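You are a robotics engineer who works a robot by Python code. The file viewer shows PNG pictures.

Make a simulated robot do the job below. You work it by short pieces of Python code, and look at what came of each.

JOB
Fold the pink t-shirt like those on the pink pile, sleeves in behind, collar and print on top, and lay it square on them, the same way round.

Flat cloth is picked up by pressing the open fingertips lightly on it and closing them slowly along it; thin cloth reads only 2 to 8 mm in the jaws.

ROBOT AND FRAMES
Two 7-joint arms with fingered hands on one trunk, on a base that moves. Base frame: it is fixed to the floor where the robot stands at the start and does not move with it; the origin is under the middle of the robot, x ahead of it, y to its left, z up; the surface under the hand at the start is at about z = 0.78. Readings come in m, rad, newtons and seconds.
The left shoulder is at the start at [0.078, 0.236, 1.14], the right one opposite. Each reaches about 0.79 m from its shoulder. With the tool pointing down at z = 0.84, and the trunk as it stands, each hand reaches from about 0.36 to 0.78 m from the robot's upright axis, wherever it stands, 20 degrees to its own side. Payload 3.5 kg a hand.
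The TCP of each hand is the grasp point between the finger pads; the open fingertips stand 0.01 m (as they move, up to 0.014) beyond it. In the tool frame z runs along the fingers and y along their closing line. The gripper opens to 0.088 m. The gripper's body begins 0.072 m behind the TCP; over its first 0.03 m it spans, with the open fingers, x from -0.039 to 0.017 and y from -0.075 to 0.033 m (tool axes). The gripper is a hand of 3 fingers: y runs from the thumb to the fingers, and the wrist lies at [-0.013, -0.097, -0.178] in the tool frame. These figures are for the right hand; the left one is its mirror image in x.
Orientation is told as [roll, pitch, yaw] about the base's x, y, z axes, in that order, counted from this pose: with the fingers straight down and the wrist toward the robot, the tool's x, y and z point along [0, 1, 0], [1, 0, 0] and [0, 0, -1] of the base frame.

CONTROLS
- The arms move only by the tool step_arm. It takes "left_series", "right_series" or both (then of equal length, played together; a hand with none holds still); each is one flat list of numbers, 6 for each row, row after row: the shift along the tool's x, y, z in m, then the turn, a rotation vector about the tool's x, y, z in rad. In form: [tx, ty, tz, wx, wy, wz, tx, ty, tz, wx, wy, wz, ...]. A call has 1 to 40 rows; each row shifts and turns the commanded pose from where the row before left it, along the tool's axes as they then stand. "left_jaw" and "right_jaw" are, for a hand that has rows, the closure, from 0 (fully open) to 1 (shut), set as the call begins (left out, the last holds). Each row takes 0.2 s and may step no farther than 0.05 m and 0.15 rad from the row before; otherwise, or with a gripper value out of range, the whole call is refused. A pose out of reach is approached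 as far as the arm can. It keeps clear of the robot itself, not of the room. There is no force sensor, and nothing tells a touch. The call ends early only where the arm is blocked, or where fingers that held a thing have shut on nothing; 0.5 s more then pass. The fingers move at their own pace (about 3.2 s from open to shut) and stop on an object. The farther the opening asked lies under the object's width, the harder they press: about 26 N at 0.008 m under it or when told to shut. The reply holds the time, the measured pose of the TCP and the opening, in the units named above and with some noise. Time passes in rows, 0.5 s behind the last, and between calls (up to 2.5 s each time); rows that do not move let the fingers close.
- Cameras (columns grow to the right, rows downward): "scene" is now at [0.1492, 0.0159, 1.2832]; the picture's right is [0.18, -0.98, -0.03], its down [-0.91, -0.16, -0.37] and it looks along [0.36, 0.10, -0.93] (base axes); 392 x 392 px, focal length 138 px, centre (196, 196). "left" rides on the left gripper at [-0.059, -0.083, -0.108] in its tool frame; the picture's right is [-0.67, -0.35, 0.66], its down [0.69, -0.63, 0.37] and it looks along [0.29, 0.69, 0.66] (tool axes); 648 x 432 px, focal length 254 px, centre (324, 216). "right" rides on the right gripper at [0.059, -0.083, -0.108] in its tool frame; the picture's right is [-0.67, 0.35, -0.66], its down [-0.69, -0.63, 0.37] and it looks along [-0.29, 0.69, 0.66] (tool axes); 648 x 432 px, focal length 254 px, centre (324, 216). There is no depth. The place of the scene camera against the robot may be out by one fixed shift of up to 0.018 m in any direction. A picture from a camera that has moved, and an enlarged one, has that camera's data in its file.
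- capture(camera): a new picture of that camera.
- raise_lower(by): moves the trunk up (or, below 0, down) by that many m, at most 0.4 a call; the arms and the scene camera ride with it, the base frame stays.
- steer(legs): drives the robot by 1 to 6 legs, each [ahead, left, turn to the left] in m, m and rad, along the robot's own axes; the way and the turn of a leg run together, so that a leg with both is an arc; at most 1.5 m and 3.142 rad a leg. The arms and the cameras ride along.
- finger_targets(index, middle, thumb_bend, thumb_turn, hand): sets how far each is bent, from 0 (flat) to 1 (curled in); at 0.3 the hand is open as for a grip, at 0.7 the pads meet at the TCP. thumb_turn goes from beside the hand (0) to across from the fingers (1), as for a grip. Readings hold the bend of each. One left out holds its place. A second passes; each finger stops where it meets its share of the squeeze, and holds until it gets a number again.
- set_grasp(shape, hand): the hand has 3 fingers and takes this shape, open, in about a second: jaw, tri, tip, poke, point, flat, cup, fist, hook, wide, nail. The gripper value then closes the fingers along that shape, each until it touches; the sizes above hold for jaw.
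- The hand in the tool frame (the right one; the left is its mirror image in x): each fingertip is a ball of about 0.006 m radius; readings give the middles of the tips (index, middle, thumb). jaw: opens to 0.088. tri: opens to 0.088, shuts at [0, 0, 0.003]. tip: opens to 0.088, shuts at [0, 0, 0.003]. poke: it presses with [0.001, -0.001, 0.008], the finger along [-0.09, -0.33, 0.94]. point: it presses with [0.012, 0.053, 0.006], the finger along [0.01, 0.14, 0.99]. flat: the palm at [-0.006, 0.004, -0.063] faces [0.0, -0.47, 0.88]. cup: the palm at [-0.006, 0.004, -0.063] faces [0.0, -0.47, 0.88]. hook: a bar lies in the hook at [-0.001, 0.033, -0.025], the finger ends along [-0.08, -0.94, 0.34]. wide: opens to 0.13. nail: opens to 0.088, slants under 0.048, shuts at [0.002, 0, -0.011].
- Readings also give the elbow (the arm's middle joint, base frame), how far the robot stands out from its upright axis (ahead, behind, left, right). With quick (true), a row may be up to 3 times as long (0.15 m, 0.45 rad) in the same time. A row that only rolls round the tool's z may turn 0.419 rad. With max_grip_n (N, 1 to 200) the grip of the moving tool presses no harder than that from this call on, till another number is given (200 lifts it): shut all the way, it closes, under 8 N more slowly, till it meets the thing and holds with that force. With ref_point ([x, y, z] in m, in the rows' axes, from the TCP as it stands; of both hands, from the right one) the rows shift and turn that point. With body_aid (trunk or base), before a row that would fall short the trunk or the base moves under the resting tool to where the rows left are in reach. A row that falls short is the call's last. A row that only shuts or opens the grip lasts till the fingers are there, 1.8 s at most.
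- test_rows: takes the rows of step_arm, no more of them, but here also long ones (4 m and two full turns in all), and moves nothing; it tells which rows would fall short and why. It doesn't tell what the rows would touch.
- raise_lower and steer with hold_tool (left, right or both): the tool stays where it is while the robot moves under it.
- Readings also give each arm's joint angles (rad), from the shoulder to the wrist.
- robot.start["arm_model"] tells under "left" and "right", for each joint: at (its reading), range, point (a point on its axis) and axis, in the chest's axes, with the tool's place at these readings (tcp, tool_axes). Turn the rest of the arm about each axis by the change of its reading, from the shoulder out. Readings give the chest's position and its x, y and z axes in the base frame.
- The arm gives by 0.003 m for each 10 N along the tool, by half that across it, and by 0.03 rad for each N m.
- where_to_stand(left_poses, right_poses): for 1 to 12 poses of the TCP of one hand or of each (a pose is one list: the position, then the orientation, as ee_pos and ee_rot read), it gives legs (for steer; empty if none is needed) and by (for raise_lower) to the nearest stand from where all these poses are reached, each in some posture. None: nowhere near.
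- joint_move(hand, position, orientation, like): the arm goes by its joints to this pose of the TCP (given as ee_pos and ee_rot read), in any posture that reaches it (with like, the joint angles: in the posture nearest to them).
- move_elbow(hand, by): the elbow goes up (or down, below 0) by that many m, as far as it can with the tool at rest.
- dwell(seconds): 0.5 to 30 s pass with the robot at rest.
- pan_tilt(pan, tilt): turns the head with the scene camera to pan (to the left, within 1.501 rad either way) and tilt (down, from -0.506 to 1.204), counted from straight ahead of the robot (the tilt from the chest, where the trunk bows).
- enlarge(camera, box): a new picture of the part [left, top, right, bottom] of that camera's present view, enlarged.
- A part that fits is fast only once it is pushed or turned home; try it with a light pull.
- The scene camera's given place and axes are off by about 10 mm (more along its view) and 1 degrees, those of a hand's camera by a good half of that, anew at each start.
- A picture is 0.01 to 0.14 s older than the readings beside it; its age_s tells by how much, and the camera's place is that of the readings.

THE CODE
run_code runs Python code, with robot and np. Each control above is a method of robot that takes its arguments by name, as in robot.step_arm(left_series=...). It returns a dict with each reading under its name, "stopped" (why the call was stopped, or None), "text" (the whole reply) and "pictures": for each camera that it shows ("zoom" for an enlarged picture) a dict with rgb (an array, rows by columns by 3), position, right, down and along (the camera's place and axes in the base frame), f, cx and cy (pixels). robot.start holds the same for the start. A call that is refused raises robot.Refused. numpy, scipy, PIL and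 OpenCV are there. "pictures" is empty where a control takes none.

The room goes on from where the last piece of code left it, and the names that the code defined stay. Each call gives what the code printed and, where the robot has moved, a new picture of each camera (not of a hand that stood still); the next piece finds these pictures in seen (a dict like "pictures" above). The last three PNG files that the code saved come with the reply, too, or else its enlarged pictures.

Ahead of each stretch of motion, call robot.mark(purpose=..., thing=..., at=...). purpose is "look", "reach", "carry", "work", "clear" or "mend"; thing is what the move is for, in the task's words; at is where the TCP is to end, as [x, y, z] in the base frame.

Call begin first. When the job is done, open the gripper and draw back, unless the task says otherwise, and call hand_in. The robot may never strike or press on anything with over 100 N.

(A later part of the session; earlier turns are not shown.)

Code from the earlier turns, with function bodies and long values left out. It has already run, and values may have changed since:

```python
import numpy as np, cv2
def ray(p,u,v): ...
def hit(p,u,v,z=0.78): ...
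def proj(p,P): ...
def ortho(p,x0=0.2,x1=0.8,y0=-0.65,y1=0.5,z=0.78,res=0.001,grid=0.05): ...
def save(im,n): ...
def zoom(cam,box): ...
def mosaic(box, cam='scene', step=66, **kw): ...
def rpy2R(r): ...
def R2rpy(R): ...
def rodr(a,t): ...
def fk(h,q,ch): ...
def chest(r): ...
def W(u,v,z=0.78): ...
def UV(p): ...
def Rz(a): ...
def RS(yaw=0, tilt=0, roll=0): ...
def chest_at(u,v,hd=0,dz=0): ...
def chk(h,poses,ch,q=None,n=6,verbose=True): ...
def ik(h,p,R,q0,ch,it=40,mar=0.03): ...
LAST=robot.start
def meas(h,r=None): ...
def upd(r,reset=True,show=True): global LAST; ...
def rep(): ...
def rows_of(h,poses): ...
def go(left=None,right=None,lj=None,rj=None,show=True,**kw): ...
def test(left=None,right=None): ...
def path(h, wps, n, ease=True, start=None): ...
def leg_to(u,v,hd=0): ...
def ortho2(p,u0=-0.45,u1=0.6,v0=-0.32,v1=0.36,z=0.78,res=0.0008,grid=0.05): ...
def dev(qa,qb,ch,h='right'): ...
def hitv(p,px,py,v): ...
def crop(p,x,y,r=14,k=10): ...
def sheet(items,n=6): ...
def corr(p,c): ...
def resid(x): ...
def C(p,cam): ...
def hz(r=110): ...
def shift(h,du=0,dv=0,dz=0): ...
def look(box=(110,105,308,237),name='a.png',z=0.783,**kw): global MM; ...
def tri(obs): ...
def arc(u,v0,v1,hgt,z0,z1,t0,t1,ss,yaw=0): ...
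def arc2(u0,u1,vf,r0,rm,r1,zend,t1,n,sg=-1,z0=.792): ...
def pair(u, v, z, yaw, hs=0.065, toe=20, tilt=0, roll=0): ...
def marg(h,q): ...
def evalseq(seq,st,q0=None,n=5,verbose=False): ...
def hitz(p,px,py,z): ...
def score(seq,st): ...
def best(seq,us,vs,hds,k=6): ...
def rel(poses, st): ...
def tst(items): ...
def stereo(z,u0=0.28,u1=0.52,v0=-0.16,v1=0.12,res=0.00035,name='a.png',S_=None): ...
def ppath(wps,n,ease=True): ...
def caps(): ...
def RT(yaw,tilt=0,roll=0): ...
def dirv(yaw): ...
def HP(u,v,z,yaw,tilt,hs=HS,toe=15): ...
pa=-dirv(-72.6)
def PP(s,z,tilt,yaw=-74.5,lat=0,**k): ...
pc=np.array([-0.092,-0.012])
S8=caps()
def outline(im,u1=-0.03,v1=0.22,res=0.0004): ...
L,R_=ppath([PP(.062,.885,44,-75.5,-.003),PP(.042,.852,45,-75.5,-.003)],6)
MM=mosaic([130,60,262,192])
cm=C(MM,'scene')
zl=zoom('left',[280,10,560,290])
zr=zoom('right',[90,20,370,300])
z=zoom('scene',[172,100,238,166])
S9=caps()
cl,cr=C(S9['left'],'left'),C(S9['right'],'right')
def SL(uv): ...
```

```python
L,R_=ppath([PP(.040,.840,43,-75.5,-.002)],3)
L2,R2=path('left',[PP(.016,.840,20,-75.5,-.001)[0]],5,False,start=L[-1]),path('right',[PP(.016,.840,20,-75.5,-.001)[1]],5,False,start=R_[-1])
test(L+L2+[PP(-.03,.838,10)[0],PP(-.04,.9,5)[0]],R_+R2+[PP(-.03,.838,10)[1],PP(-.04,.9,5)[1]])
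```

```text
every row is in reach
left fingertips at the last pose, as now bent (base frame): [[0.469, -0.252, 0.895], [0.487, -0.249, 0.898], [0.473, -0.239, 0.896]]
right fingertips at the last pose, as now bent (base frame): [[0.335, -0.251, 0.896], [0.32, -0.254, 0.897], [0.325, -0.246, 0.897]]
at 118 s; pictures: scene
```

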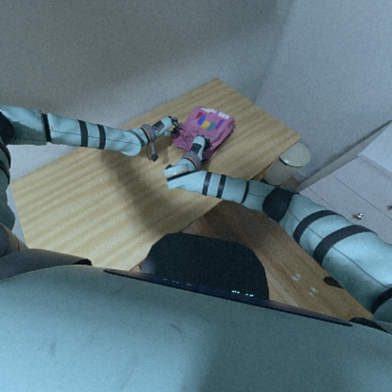

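```python
go(L,R_,show=False)
robot.mark(purpose='work',thing='unroll the collar of the pink t-shirt on the pile',at=list(R2[-1][0]))
go(L2,R2,lj=0.73,rj=0.73)
def view(z=0.835):
    global MM,cm
    MM=mosaic([140,70,272,202]);cm=C(MM,'scene')
    zz=zoom('scene',[165,98,245,178]);save(cv2.resize(zz['rgb'],(1000,1000),interpolation=cv2.INTER_CUBIC),'m.png')
    save(outline(ortho2(cm,u0=-0.45,u1=-0.03,v0=-0.15,v1=0.22,z=z,res=0.0004)),'b.png')
view()
```

```text
left uv [-0.0896  0.0631] z 0.8408 m-c [ 0.  -0.4  0.8] rpy [  5.3 -19.4 -91.3] gap 0.0257 q [ 1.63  1.17 -2.04  1.74  2.23  0.25 -0.74] 
    tips [[-0.0051, 0.0181, 0.0029], [0.0087, 0.0175, 0.0031], [0.0007, -0.019, 0.0024]] [0.59, 0.59, 0.58, 1.0]
right uv [-0.127  -0.0792] z 0.8401 m-c [-0.1 -1.1  0.1] rpy [ -5.5 -19.5 -59.5] gap 0.0232 q [ 0.98 -0.02 -1.02  1.48  0.5  -2.28  2.15] 
    tips [[0.0046, 0.0178, 0.0042], [-0.0094, 0.0183, 0.0043], [0.0007, -0.0189, 0.003]] [0.59, 0.59, 0.59, 1.0]
t 123.1 robot [ 0.194 -0.472] -47.0 chest [0.0291, 0.0741, 1.1349]
at 124 s; pictures: scene, right, left, m.png, b.png
```

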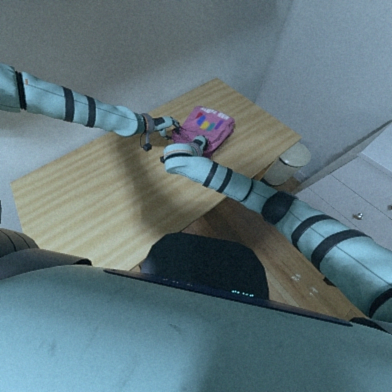

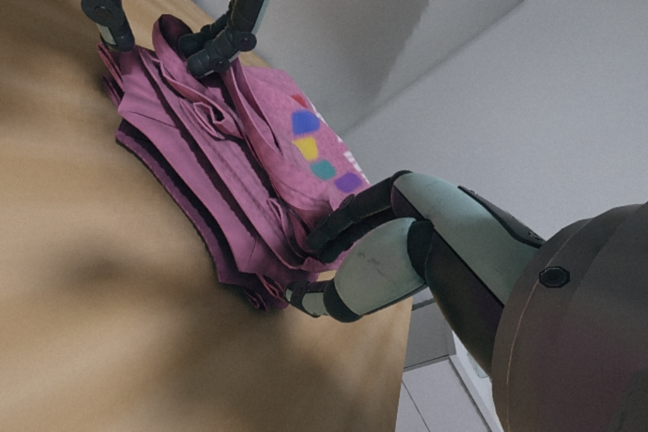

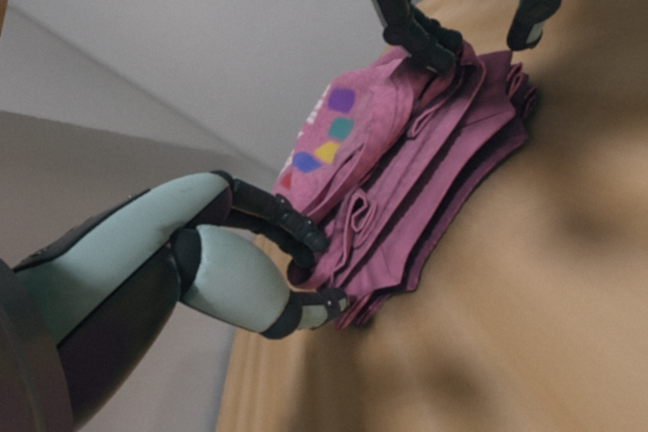

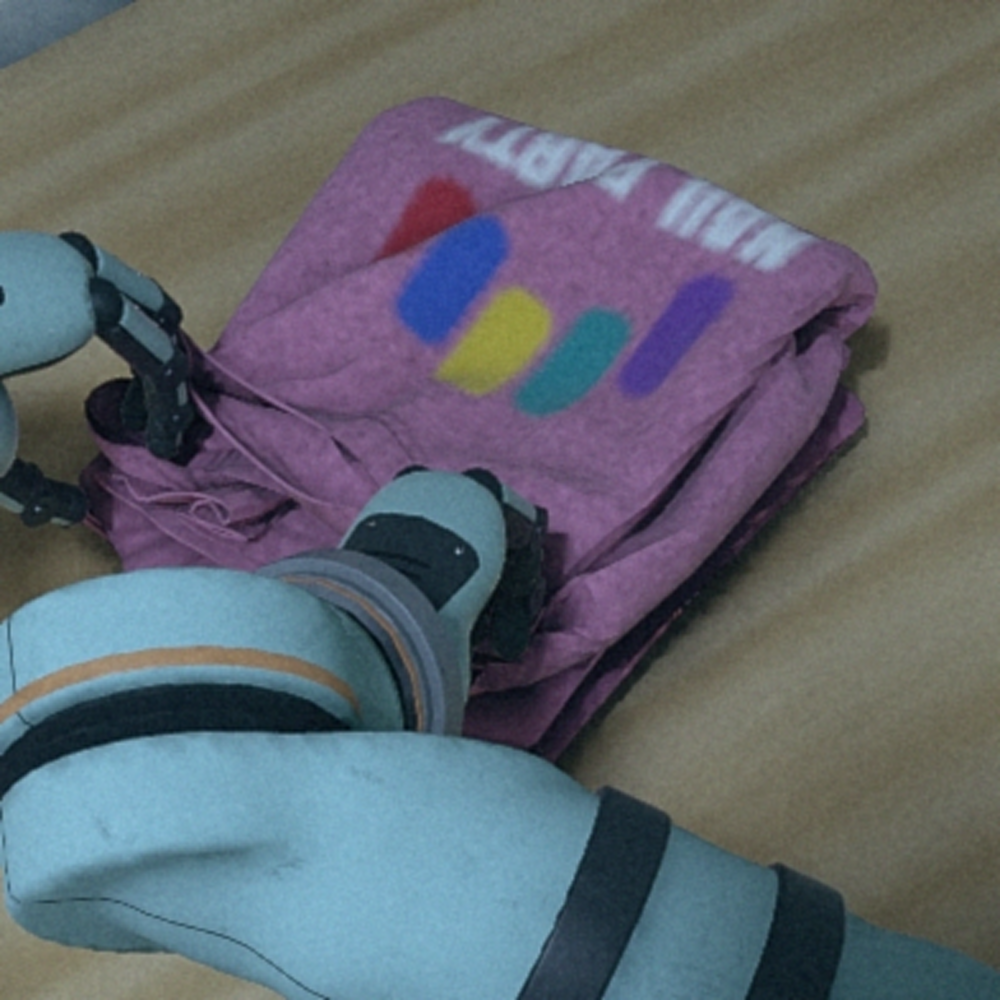

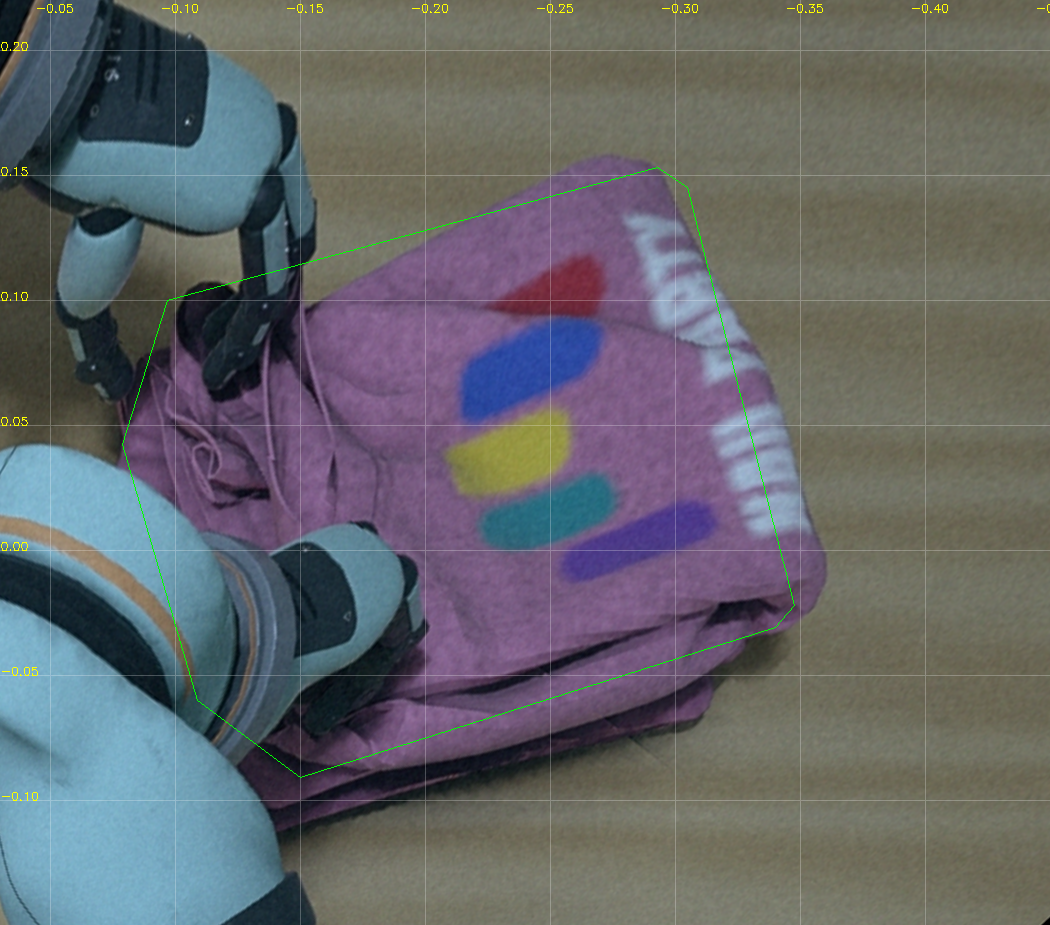

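```python
L,R_=ppath([PP(-.012,.841,16,-75),PP(-.03,.86,10,-75),PP(-.02,.915,5,-75)],8,ease=False)
test(L,R_)
go(L,R_)
view()
S9=caps()
zl=zoom('left',[270,60,570,360]);zr=zoom('right',[60,60,360,360])
save(np.hstack([cv2.resize(z['rgb'],(800,800),interpolation=cv2.INTER_CUBIC) for z in (zl,zr)]),'a.png')
```

```text
every row is in reach
left fingertips at the last pose, as now bent (base frame): [[0.47, -0.283, 0.913], [0.483, -0.286, 0.914], [0.483, -0.248, 0.911]]
right fingertips at the last pose, as now bent (base frame): [[0.342, -0.287, 0.912], [0.328, -0.292, 0.912], [0.326, -0.254, 0.91]]
left uv [-0.0547  0.0526] z 0.9152 m-c [-0.6 -0.7  0.2] rpy [  1.1  -5.1 -90.1] gap 0.0256 q [ 2.16  1.17 -2.46  1.86  2.58 -0.05 -0.63] 
    tips [[-0.0051, 0.0181, 0.0029], [0.0087, 0.0175, 0.0031], [0.0007, -0.019, 0.0024]] [0.59, 0.59, 0.58, 1.0]
right uv [-0.0932 -0.0888] z 0.9145 m-c [-0.1 -1.3 -0.5] rpy [ -1.6  -4.8 -59.6] gap 0.0232 q [ 1.08 -0.07 -0.81  1.62  1.12 -2.75  2.41] 
    tips [[0.0046, 0.0178, 0.0042], [-0.0094, 0.0183, 0.0043], [0.0007, -0.0189, 0.003]] [0.59, 0.59, 0.59, 1.0]
t 128.4 robot [ 0.194 -0.472] -47.0 chest [0.0288, 0.0741, 1.1354]
at 128 s; pictures: scene, right, left, m.png, b.png, a.png
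```

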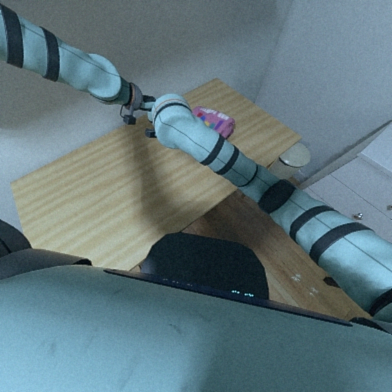

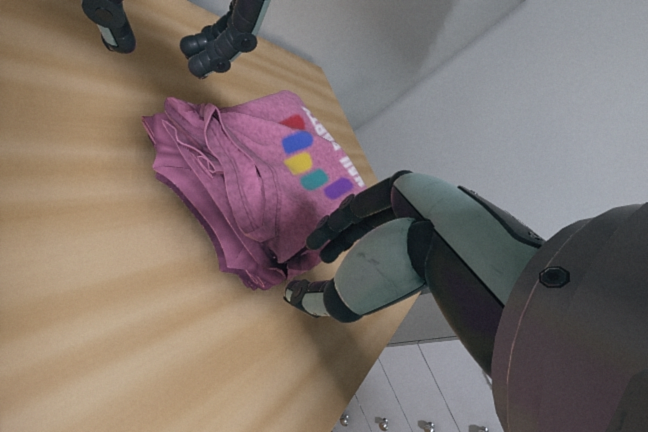

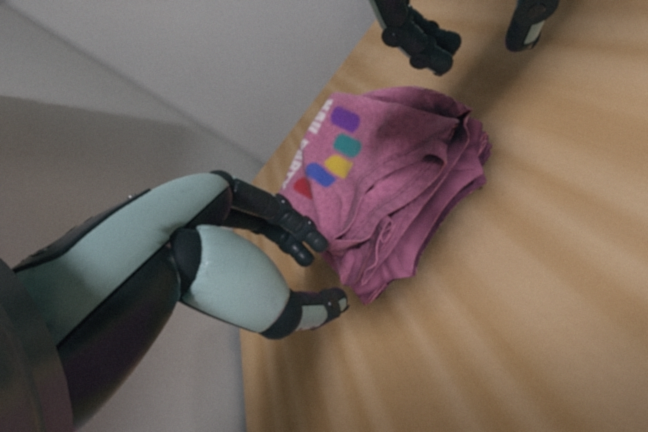

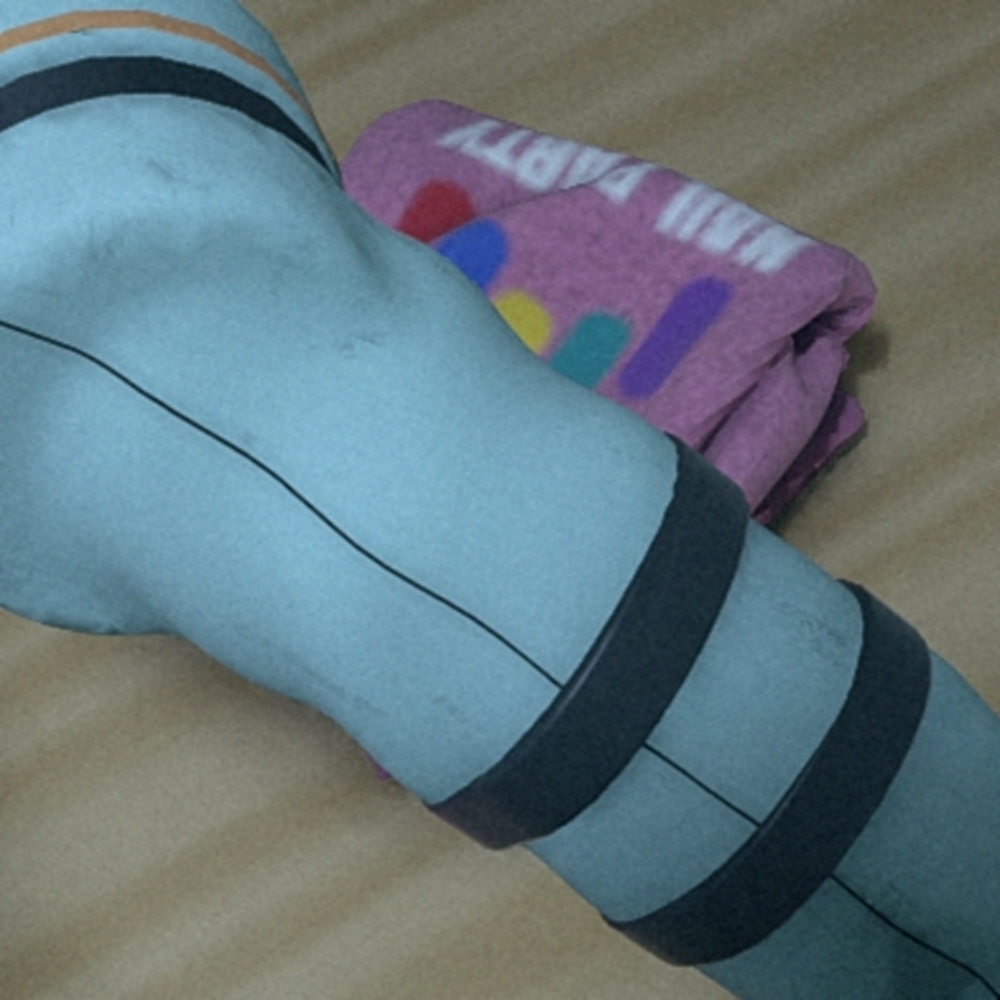

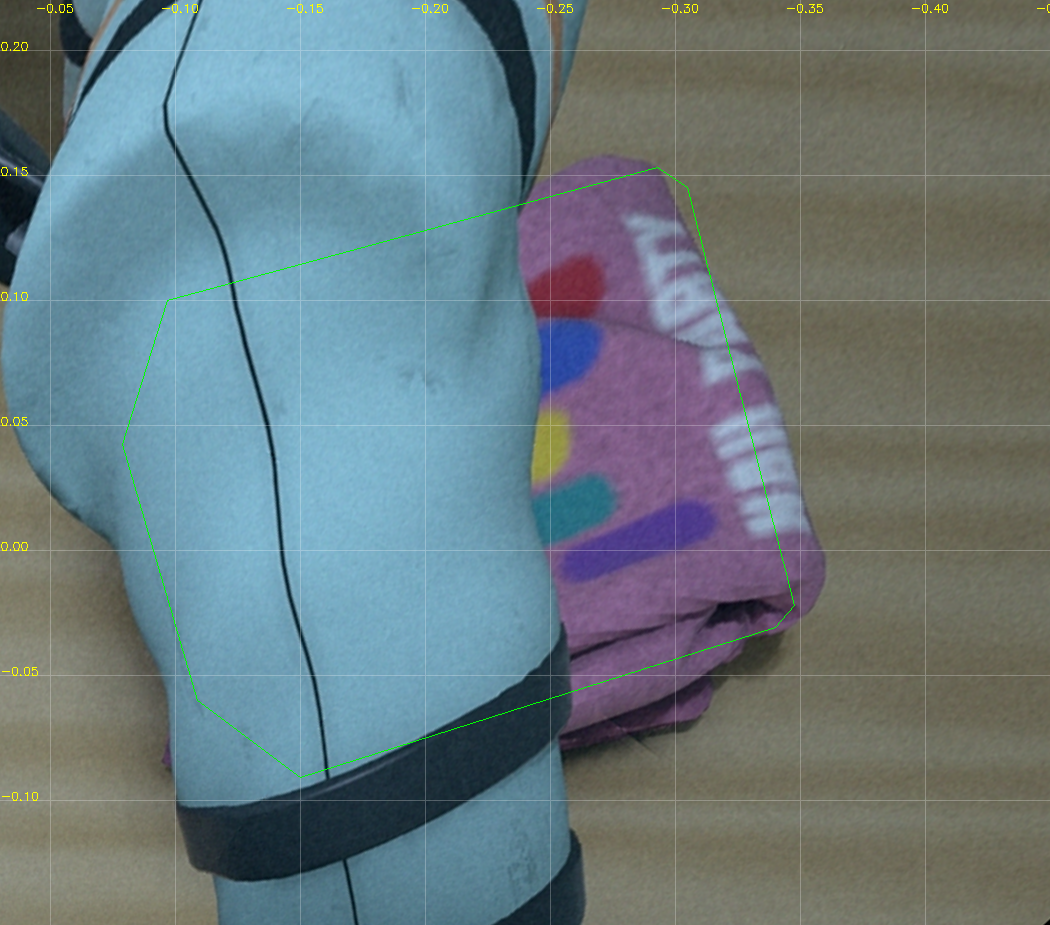

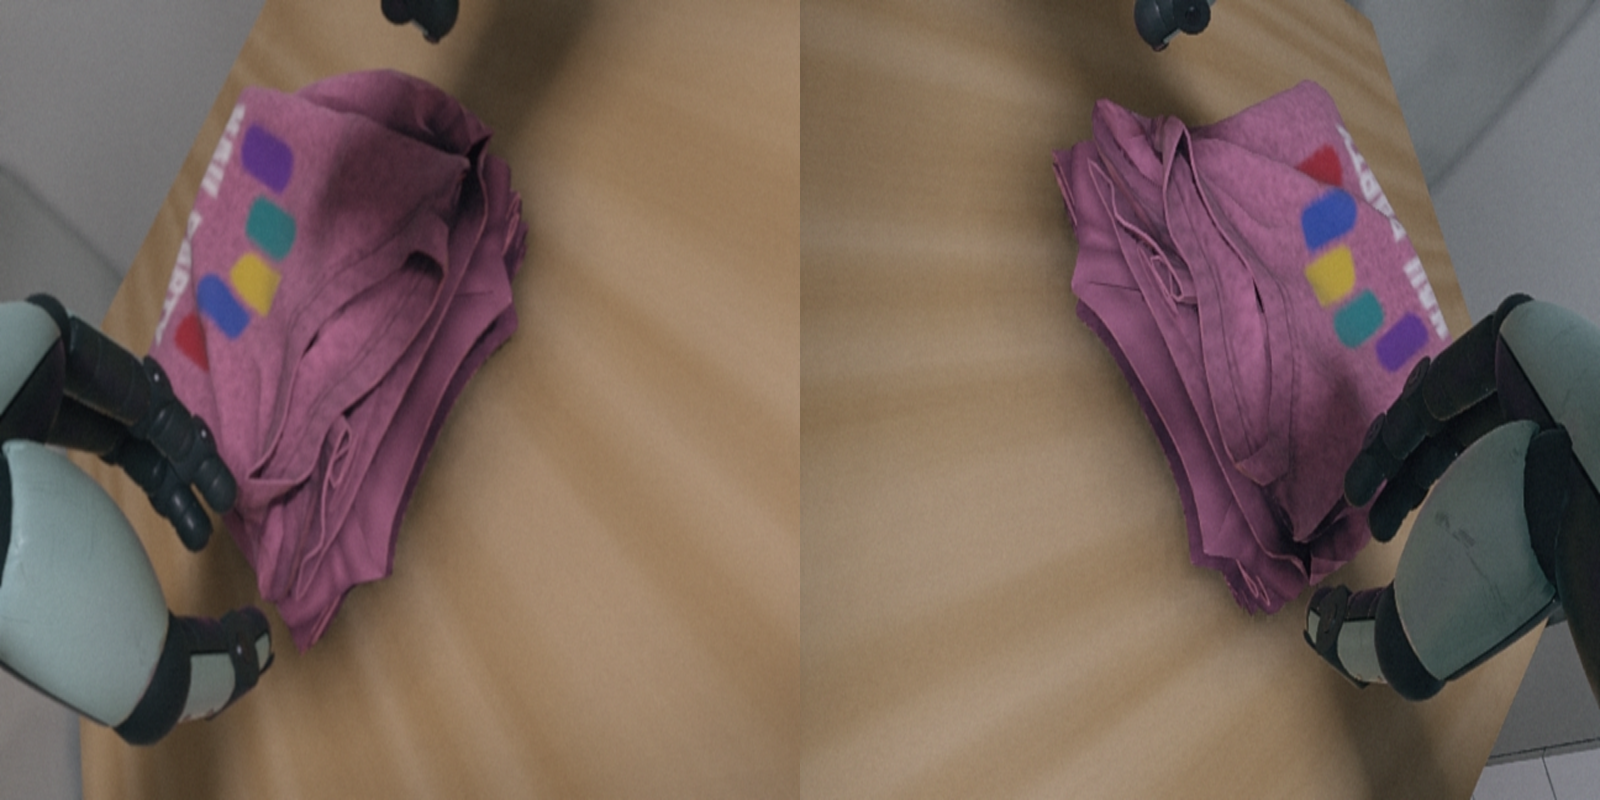

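```python
dl=dirv(17.4)
def PW(s,l,z): c=pc-pa*s+l*dl;return W(c[0],c[1],z)
def orthoP(p,z,s0=-0.04,s1=0.28,l0=-0.14,l1=0.14,res=0.0004,grid=0.02,ol=True):
    ss=np.arange(s1,s0,-res);ls=np.arange(l1,l0,-res);Sg,Lg=np.meshgrid(ss,ls,indexing='ij')
    o=PW(0,0,z);P=o+Sg[...,None]*(PW(1,0,z)-o)+Lg[...,None]*(PW(0,1,z)-o)
    uv=proj(p,P).astype(np.float32);uv[((P-p['position'])@p['along'])<0.01]=-100
    im=cv2.remap(np.ascontiguousarray(p['rgb']),uv[...,0]-0.5,uv[...,1]-0.5,cv2.INTER_CUBIC)
    if grid:
        o2=im.copy();gs=np.arange(np.ceil(s0/grid)*grid,s1,grid);gl_=np.arange(np.ceil(l0/grid)*grid,l1,grid)
        for x in gs:r=int(round((s1-x)/res));cv2.line(o2,(0,r),(im.shape[1],r),(255,255,255),1)
        for y in gl_:c=int(round((l1-y)/res));cv2.line(o2,(c,0),(c,im.shape[0]),(255,255,255),1)
        im=cv2.addWeighted(im,0.82,o2,0.18,0)
        for x in gs:cv2.putText(im,'%.2f'%x,(0,int(round((s1-x)/res))),0,0.4,(255,255,0),1)
        for y in gl_:cv2.putText(im,'%.2f'%y,(int(round((l1-y)/res))-15,12),0,0.4,(255,255,0),1)
        if ol:
            Q=np.array([(0,.055),(.028,.098),(.238,.095),(.247,.085),(.24,-.086),(.23,-.093),(.025,-.097),(-.002,-.052)])
            cv2.polylines(im,[np.int32(np.c_[(l1-Q[:,1])/res,(s1-Q[:,0])/res])],True,(0,255,0),1)
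    return im
ZL,ZR=C(zl,'left'),C(zr,'right')
save(np.hstack([orthoP(ZL,0.832),orthoP(ZR,0.832)]),'a.png')
def heights(A,B,res=0.001):
    zs=np.arange(0.776,0.875,0.002);cs=[]
    for z in zs:
        a,b=[cv2.cvtColor(orthoP(p,z,res=res,grid=0),cv2.COLOR_RGB2GRAY).astype(np.float32) for p in (A,B)]
        a,b=[x-cv2.GaussianBlur(x,(0,0),4) for x in (a,b)]
        g=lambda x:cv2.GaussianBlur(x,(0,0),5)
        cs.append(g(a*b)/np.sqrt(g(a*a)*g(b*b)+1e-3))
    cs=np.array(cs);return zs[cs.argmax(0)],cs.max(0)
Hh,Cc=heights(ZL,ZR)
print('l:   ',np.arange(.1,-.101,-.02).round(2))
for s in np.arange(.24,-.01,-.02):
    print('%.2f'%s,' '.join(('%4d'%round((Hh[i,j]-.815)*1000) if Cc[i,j]>0.55 else '   .') for l in np.arange(.1,-.101,-.02) for i,j in [(int((.28-s)/.001),int((.14-l)/.001))]))
```

```text
l:    [ 0.1   0.08  0.06  0.04  0.02 -0.   -0.02 -0.04 -0.06 -0.08 -0.1 ]
0.24    .    .    .    .    .   -9    .   23    .    .   33
0.22    .    .    .   41    .   43   47    .    .    .    .
0.20    .    .    .   43   43   41   47   47   49    .    .
0.18    .    .    .   37   43    .    .   39   43    .    .
0.16    .    .    .   41   43   27   27   31   41    .    .
0.14    .    .    .   39   43   29   21   27   31    .    .
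0.12    .    .    .   39   35   25   23   25    .    .    .
0.10    .    .    .    .   29   27    .    .    .   57    .
0.08    .   29   29   27   25    .    .    .   57   55    .
0.06   55    .    .    .    .   35   25   25   59    .   21
0.04    .   11   51   11    .   21   21    .    .   23   17
0.02    .    .  -11  -27  -39   19   19   31    .    7    .
0.00    .    .   -7  -17  -15   27    7   -3  -11    .    .
at 128 s; pictures: a.png
```

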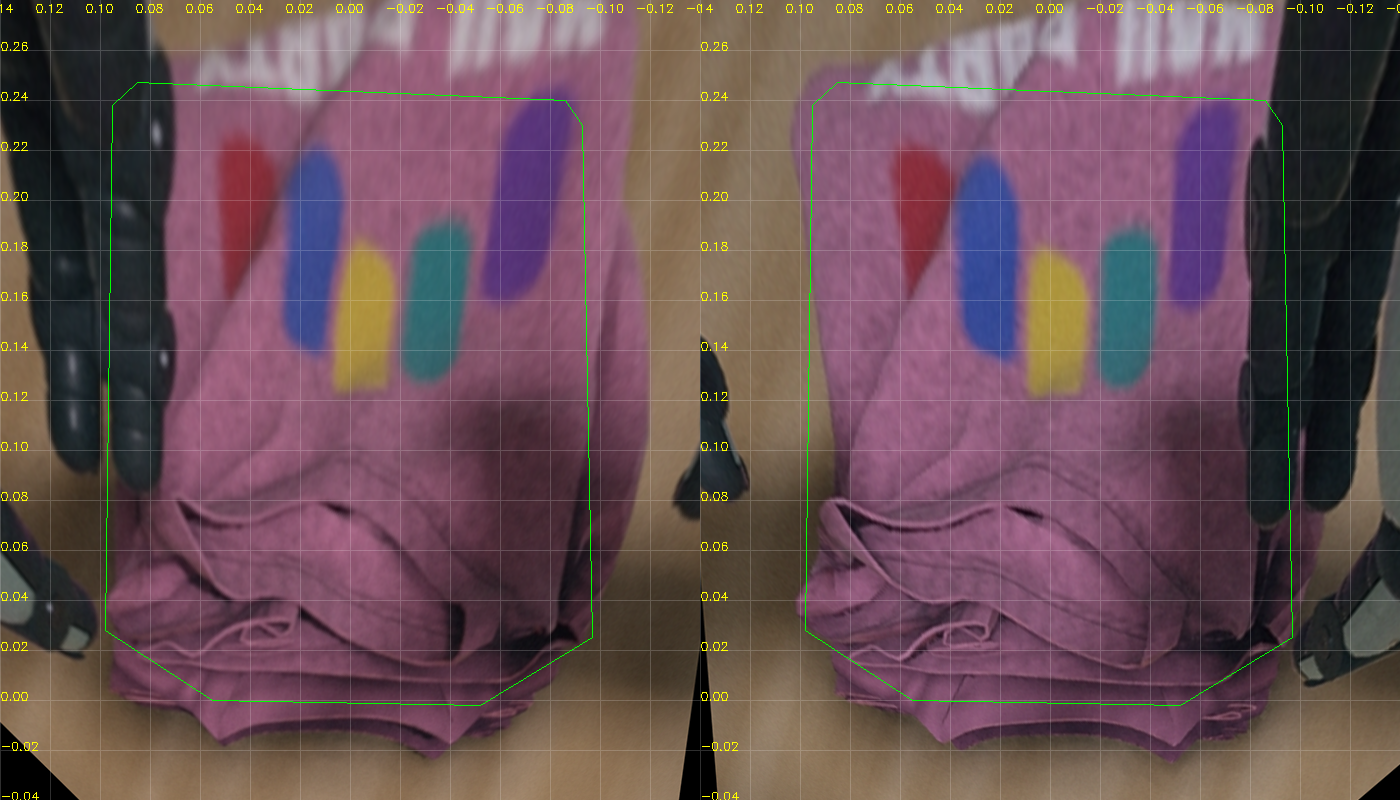

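```python
zl2=zoom('left',[315,200,405,310]);zr2=zoom('right',[150,80,260,190])
print(zl2['rgb'].shape,zr2['rgb'].shape,zl['rgb'].shape)
k=zl['rgb'].shape[0]/800
for n,a,b in (('tipL',(247,479),(372,117)),('tipR',(447,262),(437,465)),('shR',(468,158),(500,538)),('shL',(272,597),(300,102)),('neckfront',(305,357),(463,312))):
    X,e=tri([(ZL,a[0]*k,a[1]*k),(ZR,b[0]*k,b[1]*k)]);print(n,SL(UV(X)),X[2].round(3),e)
save(np.hstack([cv2.resize(z['rgb'],(int(800*z['rgb'].shape[1]/z['rgb'].shape[0]),800),interpolation=cv2.INTER_CUBIC) for z in (zl2,zr2)]),'a.png')
print(UV(LAST['left_elbow']),LAST['left_elbow'][2],UV(LAST['right_elbow']),LAST['right_elbow'][2])
```

```text
(432, 648, 3) (432, 648, 3) (432, 648, 3)
tipL [-0.066  0.037] 0.958 [np.float64(111.9), np.float64(117.7)]
tipR [-0.083 -0.   ] 0.963 [np.float64(185.8), np.float64(162.2)]
shR [-0.086 -0.009] 0.97 [np.float64(220.8), np.float64(182.0)]
shL [-0.064  0.05 ] 0.944 [np.float64(99.5), np.float64(108.7)]
neckfront [-0.078  0.014] 0.968 [np.float64(177.8), np.float64(168.3)]
[0.26581269 0.01855278] 1.283 [-0.12788531 -0.37685446] 0.957
at 128 s; pictures: none, as the robot has not moved
```

```python
kx,ky=648/800,432/800
for n,a,b in (('tipL',(247,479),(372,117)),('tipR',(447,262),(437,465)),('shR',(468,158),(500,538)),('shL',(272,597),(300,102)),('neckfront',(305,357),(463,312))):
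    X,e=tri([(ZL,a[0]*kx,a[1]*ky),(ZR,b[0]*kx,b[1]*ky)]);print(n,SL(UV(X)),X[2].round(3),e)
X,e=tri([(C(S8['left'],'left'),163,32),(C(S8['right'],'right'),478.7,56.7),(cl,190,80),(cr,446,81)]);print('shelf corner',UV(X).round(3),X[2].round(3),e)
ch=chest(LAST)
for q in ([1.6,.65,-1.16,.76,2.1,-.55,-.52],[1.48,1.13,-1.77,1.64,1.86,.46,-.62],[1.28,1.15,-1.75,1.67,1.62,.67,-.65],[1.63,1.17,-2.04,1.74,2.23,.25,-.74],LAST['left_joint angles']):
    P=fk('left',np.array(q),ch)[2];print([ (UV(P[i]).round(3),P[i][2].round(3)) for i in (1,3,5)])
save(np.hstack([zl2['rgb'],zr2['rgb']]),'a.png')
```

```text
tipL [0.028 0.062] 0.878 [np.float64(2.9), np.float64(3.0)]
tipR [ 0.002 -0.037] 0.85 [np.float64(2.0), np.float64(1.9)]
shR [ 0.02  -0.075] 0.843 [np.float64(0.9), np.float64(0.8)]
shL [0.021 0.089] 0.847 [np.float64(2.6), np.float64(2.8)]
neckfront [0.099 0.008] 0.81 [np.float64(1.8), np.float64(1.7)]
shelf corner [-0.517  0.104] 1.293 [np.float64(1.4), np.float64(1.4), np.float64(1.3), np.float64(1.2)]
[(array([ 0.295, -0.25 ]), np.float64(1.146)), (array([0.127, 0.002]), np.float64(1.143)), (array([-0.135,  0.119]), np.float64(1.154))]
[(array([ 0.296, -0.25 ]), np.float64(1.144)), (array([0.269, 0.051]), np.float64(1.144)), (array([0.029, 0.067]), np.float64(0.987))]
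[(array([ 0.297, -0.25 ]), np.float64(1.141)), (array([0.296, 0.05 ]), np.float64(1.104)), (array([0.079, 0.055]), np.float64(0.917))]
[(array([ 0.295, -0.25 ]), np.float64(1.147)), (array([0.273, 0.05 ]), np.float64(1.176)), (array([0.061, 0.061]), np.float64(0.982))]
[(array([ 0.294, -0.254]), np.float64(1.157)), (array([0.266, 0.02 ]), np.float64(1.283)), (array([0.06 , 0.059]), np.float64(1.087))]
at 128 s; pictures: a.png
```

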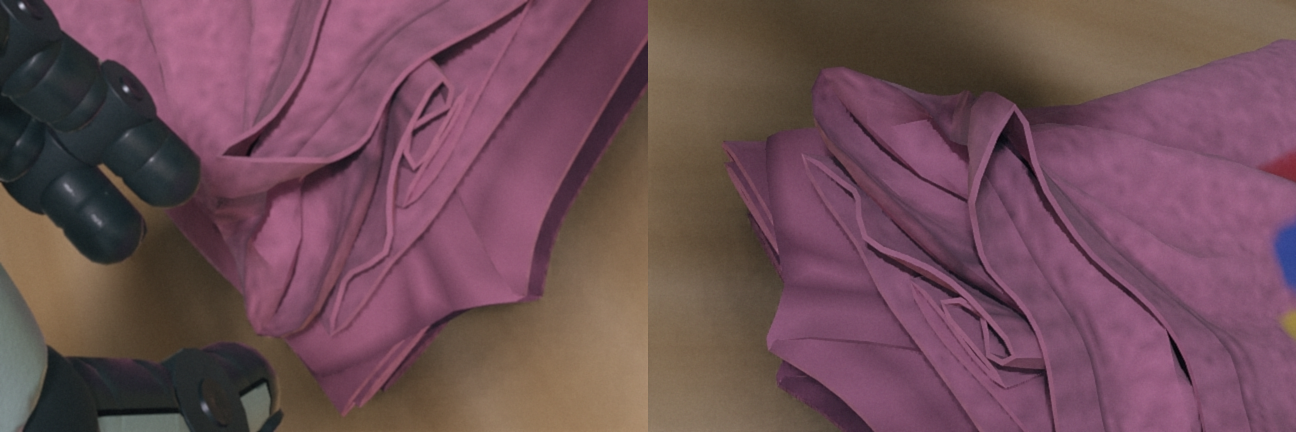

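```python
robot.mark(purpose='work',thing='pat the pink t-shirt flat on the pile',at=list(PW(.14,-.055,.81)))
try:
    upd(robot.set_grasp(shape='flat',hand='both'))
except robot.Refused as e:
    print('refused',e)
    robot.set_grasp(shape='flat',hand='left');upd(robot.set_grasp(shape='flat',hand='right'))
```

```text
refused no such shape or hand
left uv [-0.055   0.0529] z 0.9152 m-c [0. 0. 0.] rpy [  1.2  -5.1 -90.1] gap 0.0 q [ 2.16  1.17 -2.46  1.86  2.58 -0.05 -0.63] 
    tips [[-0.0098, 0.0806, -0.0214], [0.0083, 0.0894, -0.016], [-0.0333, 0.0464, -0.0389]] [0.0, 0.0, 0.7, 0.0]
right uv [-0.093  -0.0889] z 0.9146 m-c [0. 0. 0.] rpy [ -1.6  -4.9 -59.6] gap 0.0806 q [ 1.08 -0.08 -0.81  1.63  1.11 -2.75  2.41] 
    tips [[0.0097, 0.0772, -0.0165], [-0.0095, 0.0872, -0.0131], [0.039, 0.0427, -0.0382]] [0.05, 0.02, 0.32, 0.11]
t 130.2 robot [ 0.194 -0.472] -47.0 chest [0.0291, 0.0742, 1.1354]
at 130 s; pictures: scene, right, left
```

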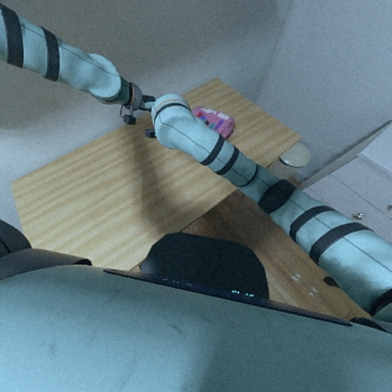

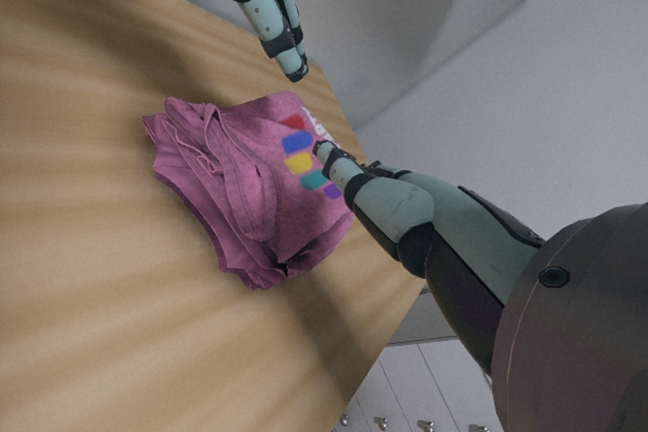

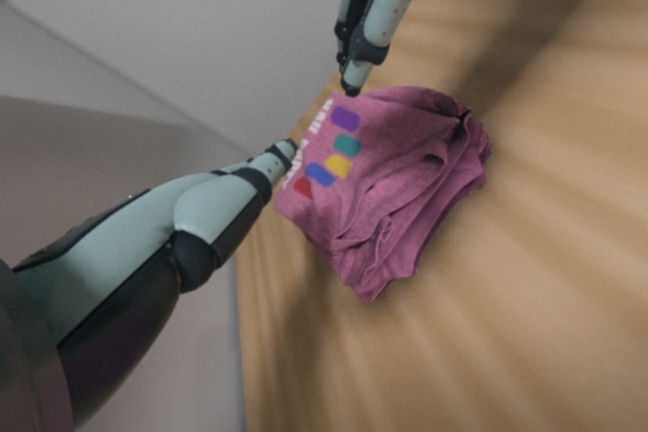

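```python
def FT(s,l,z,sg,toe=18,tilt=18):
    R=RT(-72.6-sg*toe,tilt);return (PW(s,l,z)-R@np.array([sg*0.0085,0.089,-0.016]),R)
def FP(s,z,ll=.045,lr=-.052,**k): return [FT(s,ll,z,1,**k),FT(s,lr,z,-1,**k)]
La,Ra=ppath([FP(.19,.905,tilt=15),FP(.215,.872),FP(.215,.841)],12)
up_=ppath([FP(.215,.841),FP(.21,.885),FP(.10,.90,.055,-.05,tilt=8)],4)
test(La+up_[0][-2:],Ra+up_[1][-2:])
ch=chest(LAST);q=np.array(LAST['left_joint angles'])
for p,R in La:
    q,e,P=ik('left',p,R,q,ch);print(UV(P[3]).round(3),P[3][2].round(3),q.round(2),round(e,4))
```

```text
every row is in reach
left fingertips at the last pose, as now bent (base frame): [[0.454, -0.371, 0.903], [0.47, -0.384, 0.899], [0.44, -0.33, 0.917]]
right fingertips at the last pose, as now bent (base frame): [[0.376, -0.374, 0.899], [0.363, -0.39, 0.897], [0.39, -0.329, 0.916]]
[0.261 0.026] 1.27 [ 2.09  1.16 -2.37  1.81  2.37 -0.08 -0.42] 0.0
[0.258 0.031] 1.254 [ 2.01  1.16 -2.26  1.76  2.17 -0.12 -0.22] 0.0
[0.258 0.039] 1.229 [ 1.88  1.16 -2.09  1.7   1.99 -0.19 -0.05] 0.0
[0.258 0.047] 1.194 [ 1.7   1.15 -1.85  1.62  1.86 -0.29  0.03] 0.0
[0.256 0.05 ] 1.154 [ 1.52  1.1  -1.6   1.54  1.79 -0.4   0.05] 0.0
[0.25  0.048] 1.115 [ 1.36  1.03 -1.38  1.45  1.75 -0.48  0.01] 0.0
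[0.24  0.041] 1.081 [ 1.25  0.94 -1.22  1.36  1.73 -0.54 -0.06] 0.0
[0.228 0.031] 1.052 [ 1.17  0.85 -1.08  1.26  1.71 -0.59 -0.15] 0.0
[0.215 0.017] 1.025 [ 1.11  0.75 -0.95  1.15  1.7  -0.63 -0.26] 0.0
[0.211 0.007] 1.005 [ 1.05  0.69 -0.85  1.1   1.67 -0.65 -0.33] 0.0
[ 0.208 -0.003] 0.99 [ 1.01  0.64 -0.77  1.06  1.65 -0.68 -0.38] 0.0
[ 0.204 -0.011] 0.979 [ 0.98  0.59 -0.71  1.02  1.62 -0.71 -0.43] 0.0
at 130 s; pictures: scene
```

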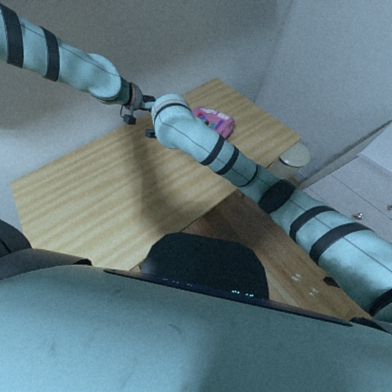

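```python
go(La,Ra,lj=0.0,rj=0.0)
print(UV(LAST['left_elbow']),LAST['left_elbow'][2])
view()
```

```text
left uv [-0.2031  0.0876] z 0.798 m-c [ 0.2  0.8 -0.3] rpy [  0.  -17.8 -90.5] gap 0.0 q [ 1.31  0.78 -1.51  1.07  2.39 -0.26 -0.79] 
    tips [[-0.0098, 0.0806, -0.0214], [0.0083, 0.0894, -0.016], [-0.0333, 0.0464, -0.0389]] [0.0, 0.0, 0.7, 0.0]
right uv [-0.242  -0.0371] z 0.7987 m-c [-0.3  0.9  0.4] rpy [  0.1 -18.  -54.9] gap 0.0 q [ 1.21  0.25 -1.23  1.24  0.55 -1.56  2.01] 
    tips [[0.0094, 0.0813, -0.0208], [-0.0091, 0.0888, -0.015], [0.034, 0.0472, -0.0394]] [0.0, 0.0, 0.7, 0.0]
t 133.1 robot [ 0.194 -0.472] -47.0 chest [0.0288, 0.0735, 1.1354]
[0.19294618 0.02285063] 1.067
at 134 s; pictures: scene, right, left, m.png, b.png
```

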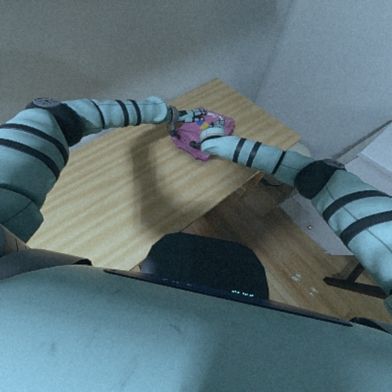

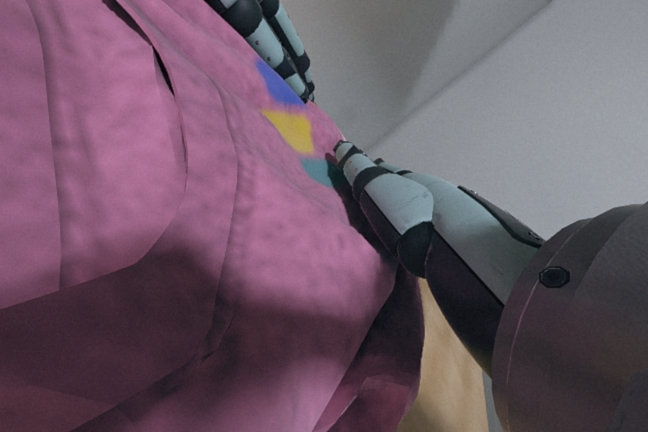

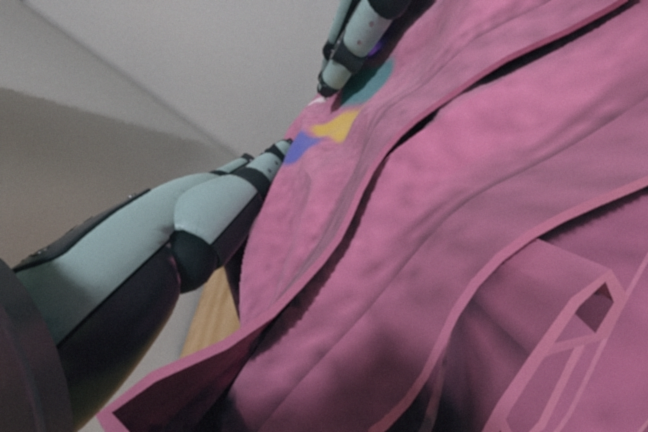

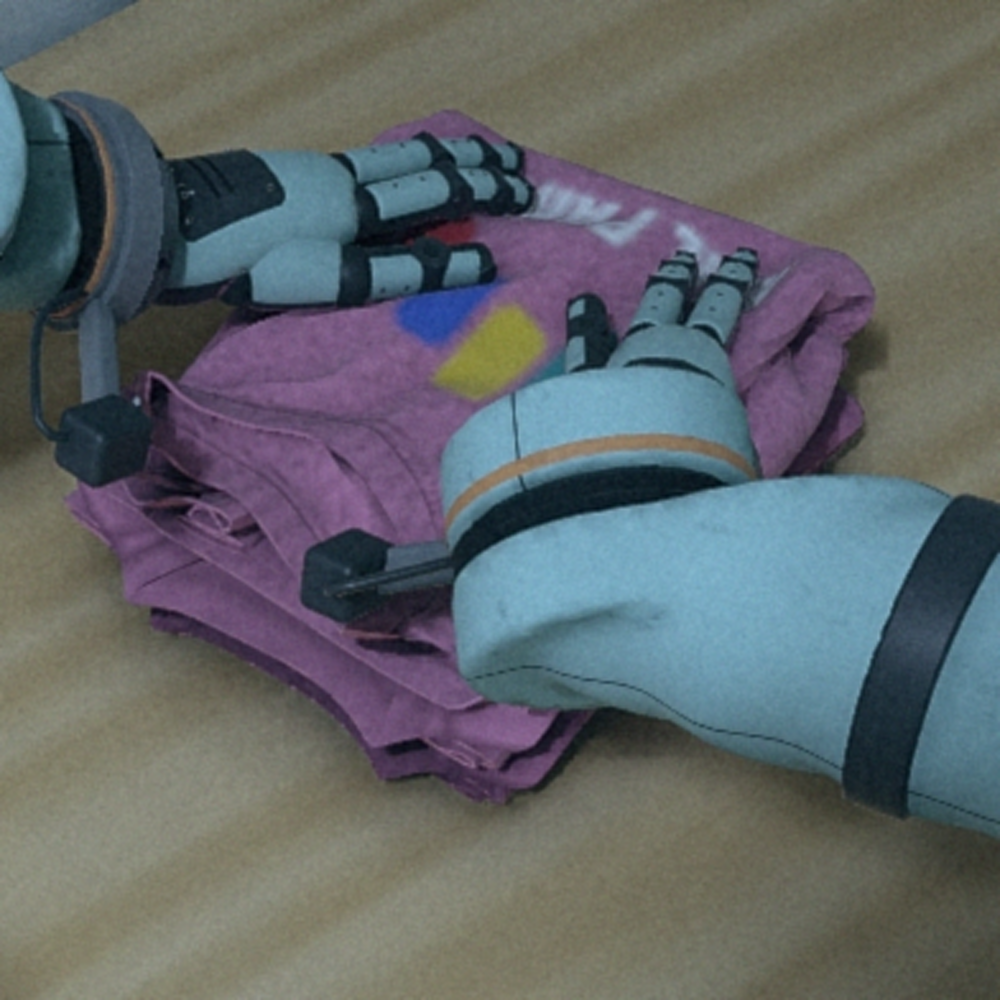

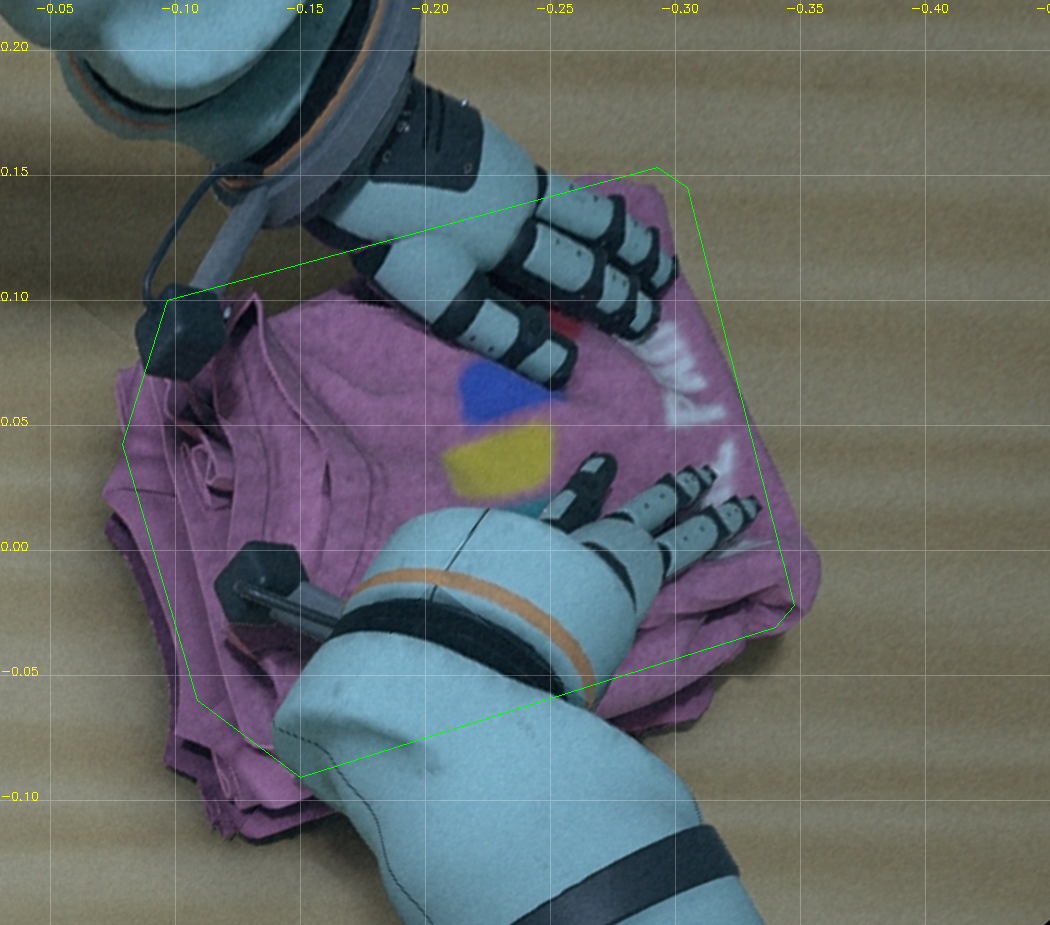

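```python
L,R_=ppath([FP(.213,.885),FP(.12,.912,.054,-.05,tilt=8),FP(.072,.895,.062,-.048,tilt=3)],10)
robot.mark(purpose='work',thing='lay the collar of the pink t-shirt flat',at=list(FT(.015,.058,.838,1,tilt=3)[0]))
test(L,R_)
go(L,R_)
print(UV(LAST['left_elbow']),LAST['left_elbow'][2])
view()
zl=zoom('left',[240,40,600,280]);zr=zoom('right',[50,40,410,280]);ZL,ZR=C(zl,'left'),C(zr,'right')
save(np.vstack([cv2.resize(z['rgb'],None,fx=1.5,fy=1.5,interpolation=cv2.INTER_CUBIC) for z in (zl,zr)]),'a.png')
```

```text
every row is in reach
left fingertips at the last pose, as now bent (base frame): [[0.458, -0.344, 0.899], [0.475, -0.355, 0.896], [0.444, -0.303, 0.915]]
right fingertips at the last pose, as now bent (base frame): [[0.378, -0.349, 0.9], [0.364, -0.363, 0.895], [0.387, -0.307, 0.916]]
left uv [-0.054   0.0616] z 0.8741 m-c [ 0.5 -0.1 -0.3] rpy [ -0.1  -3.  -90.6] gap 0.0806 q [ 1.96  1.17 -2.31  1.77  2.34 -0.11 -0.43] 
    tips [[-0.0099, 0.0801, -0.0212], [0.0089, 0.0893, -0.017], [-0.0333, 0.0464, -0.0389]] [0.01, 0.0, 0.7, 0.0]
right uv [-0.0975 -0.0802] z 0.8749 m-c [0.3 0.8 0.5] rpy [  0.   -3.3 -54.5] gap 0.0 q [ 1.14  0.07 -0.97  1.6   1.05 -2.35  2.25] 
    tips [[0.0094, 0.0813, -0.0208], [-0.0091, 0.0888, -0.015], [0.034, 0.0472, -0.0394]] [0.0, 0.0, 0.7, 0.0]
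t 136.3 robot [ 0.194 -0.472] -47.0 chest [0.0291, 0.0741, 1.1353]
[0.26112337 0.03398036] 1.245
at 136 s; pictures: scene, right, left, m.png, b.png, a.png
```

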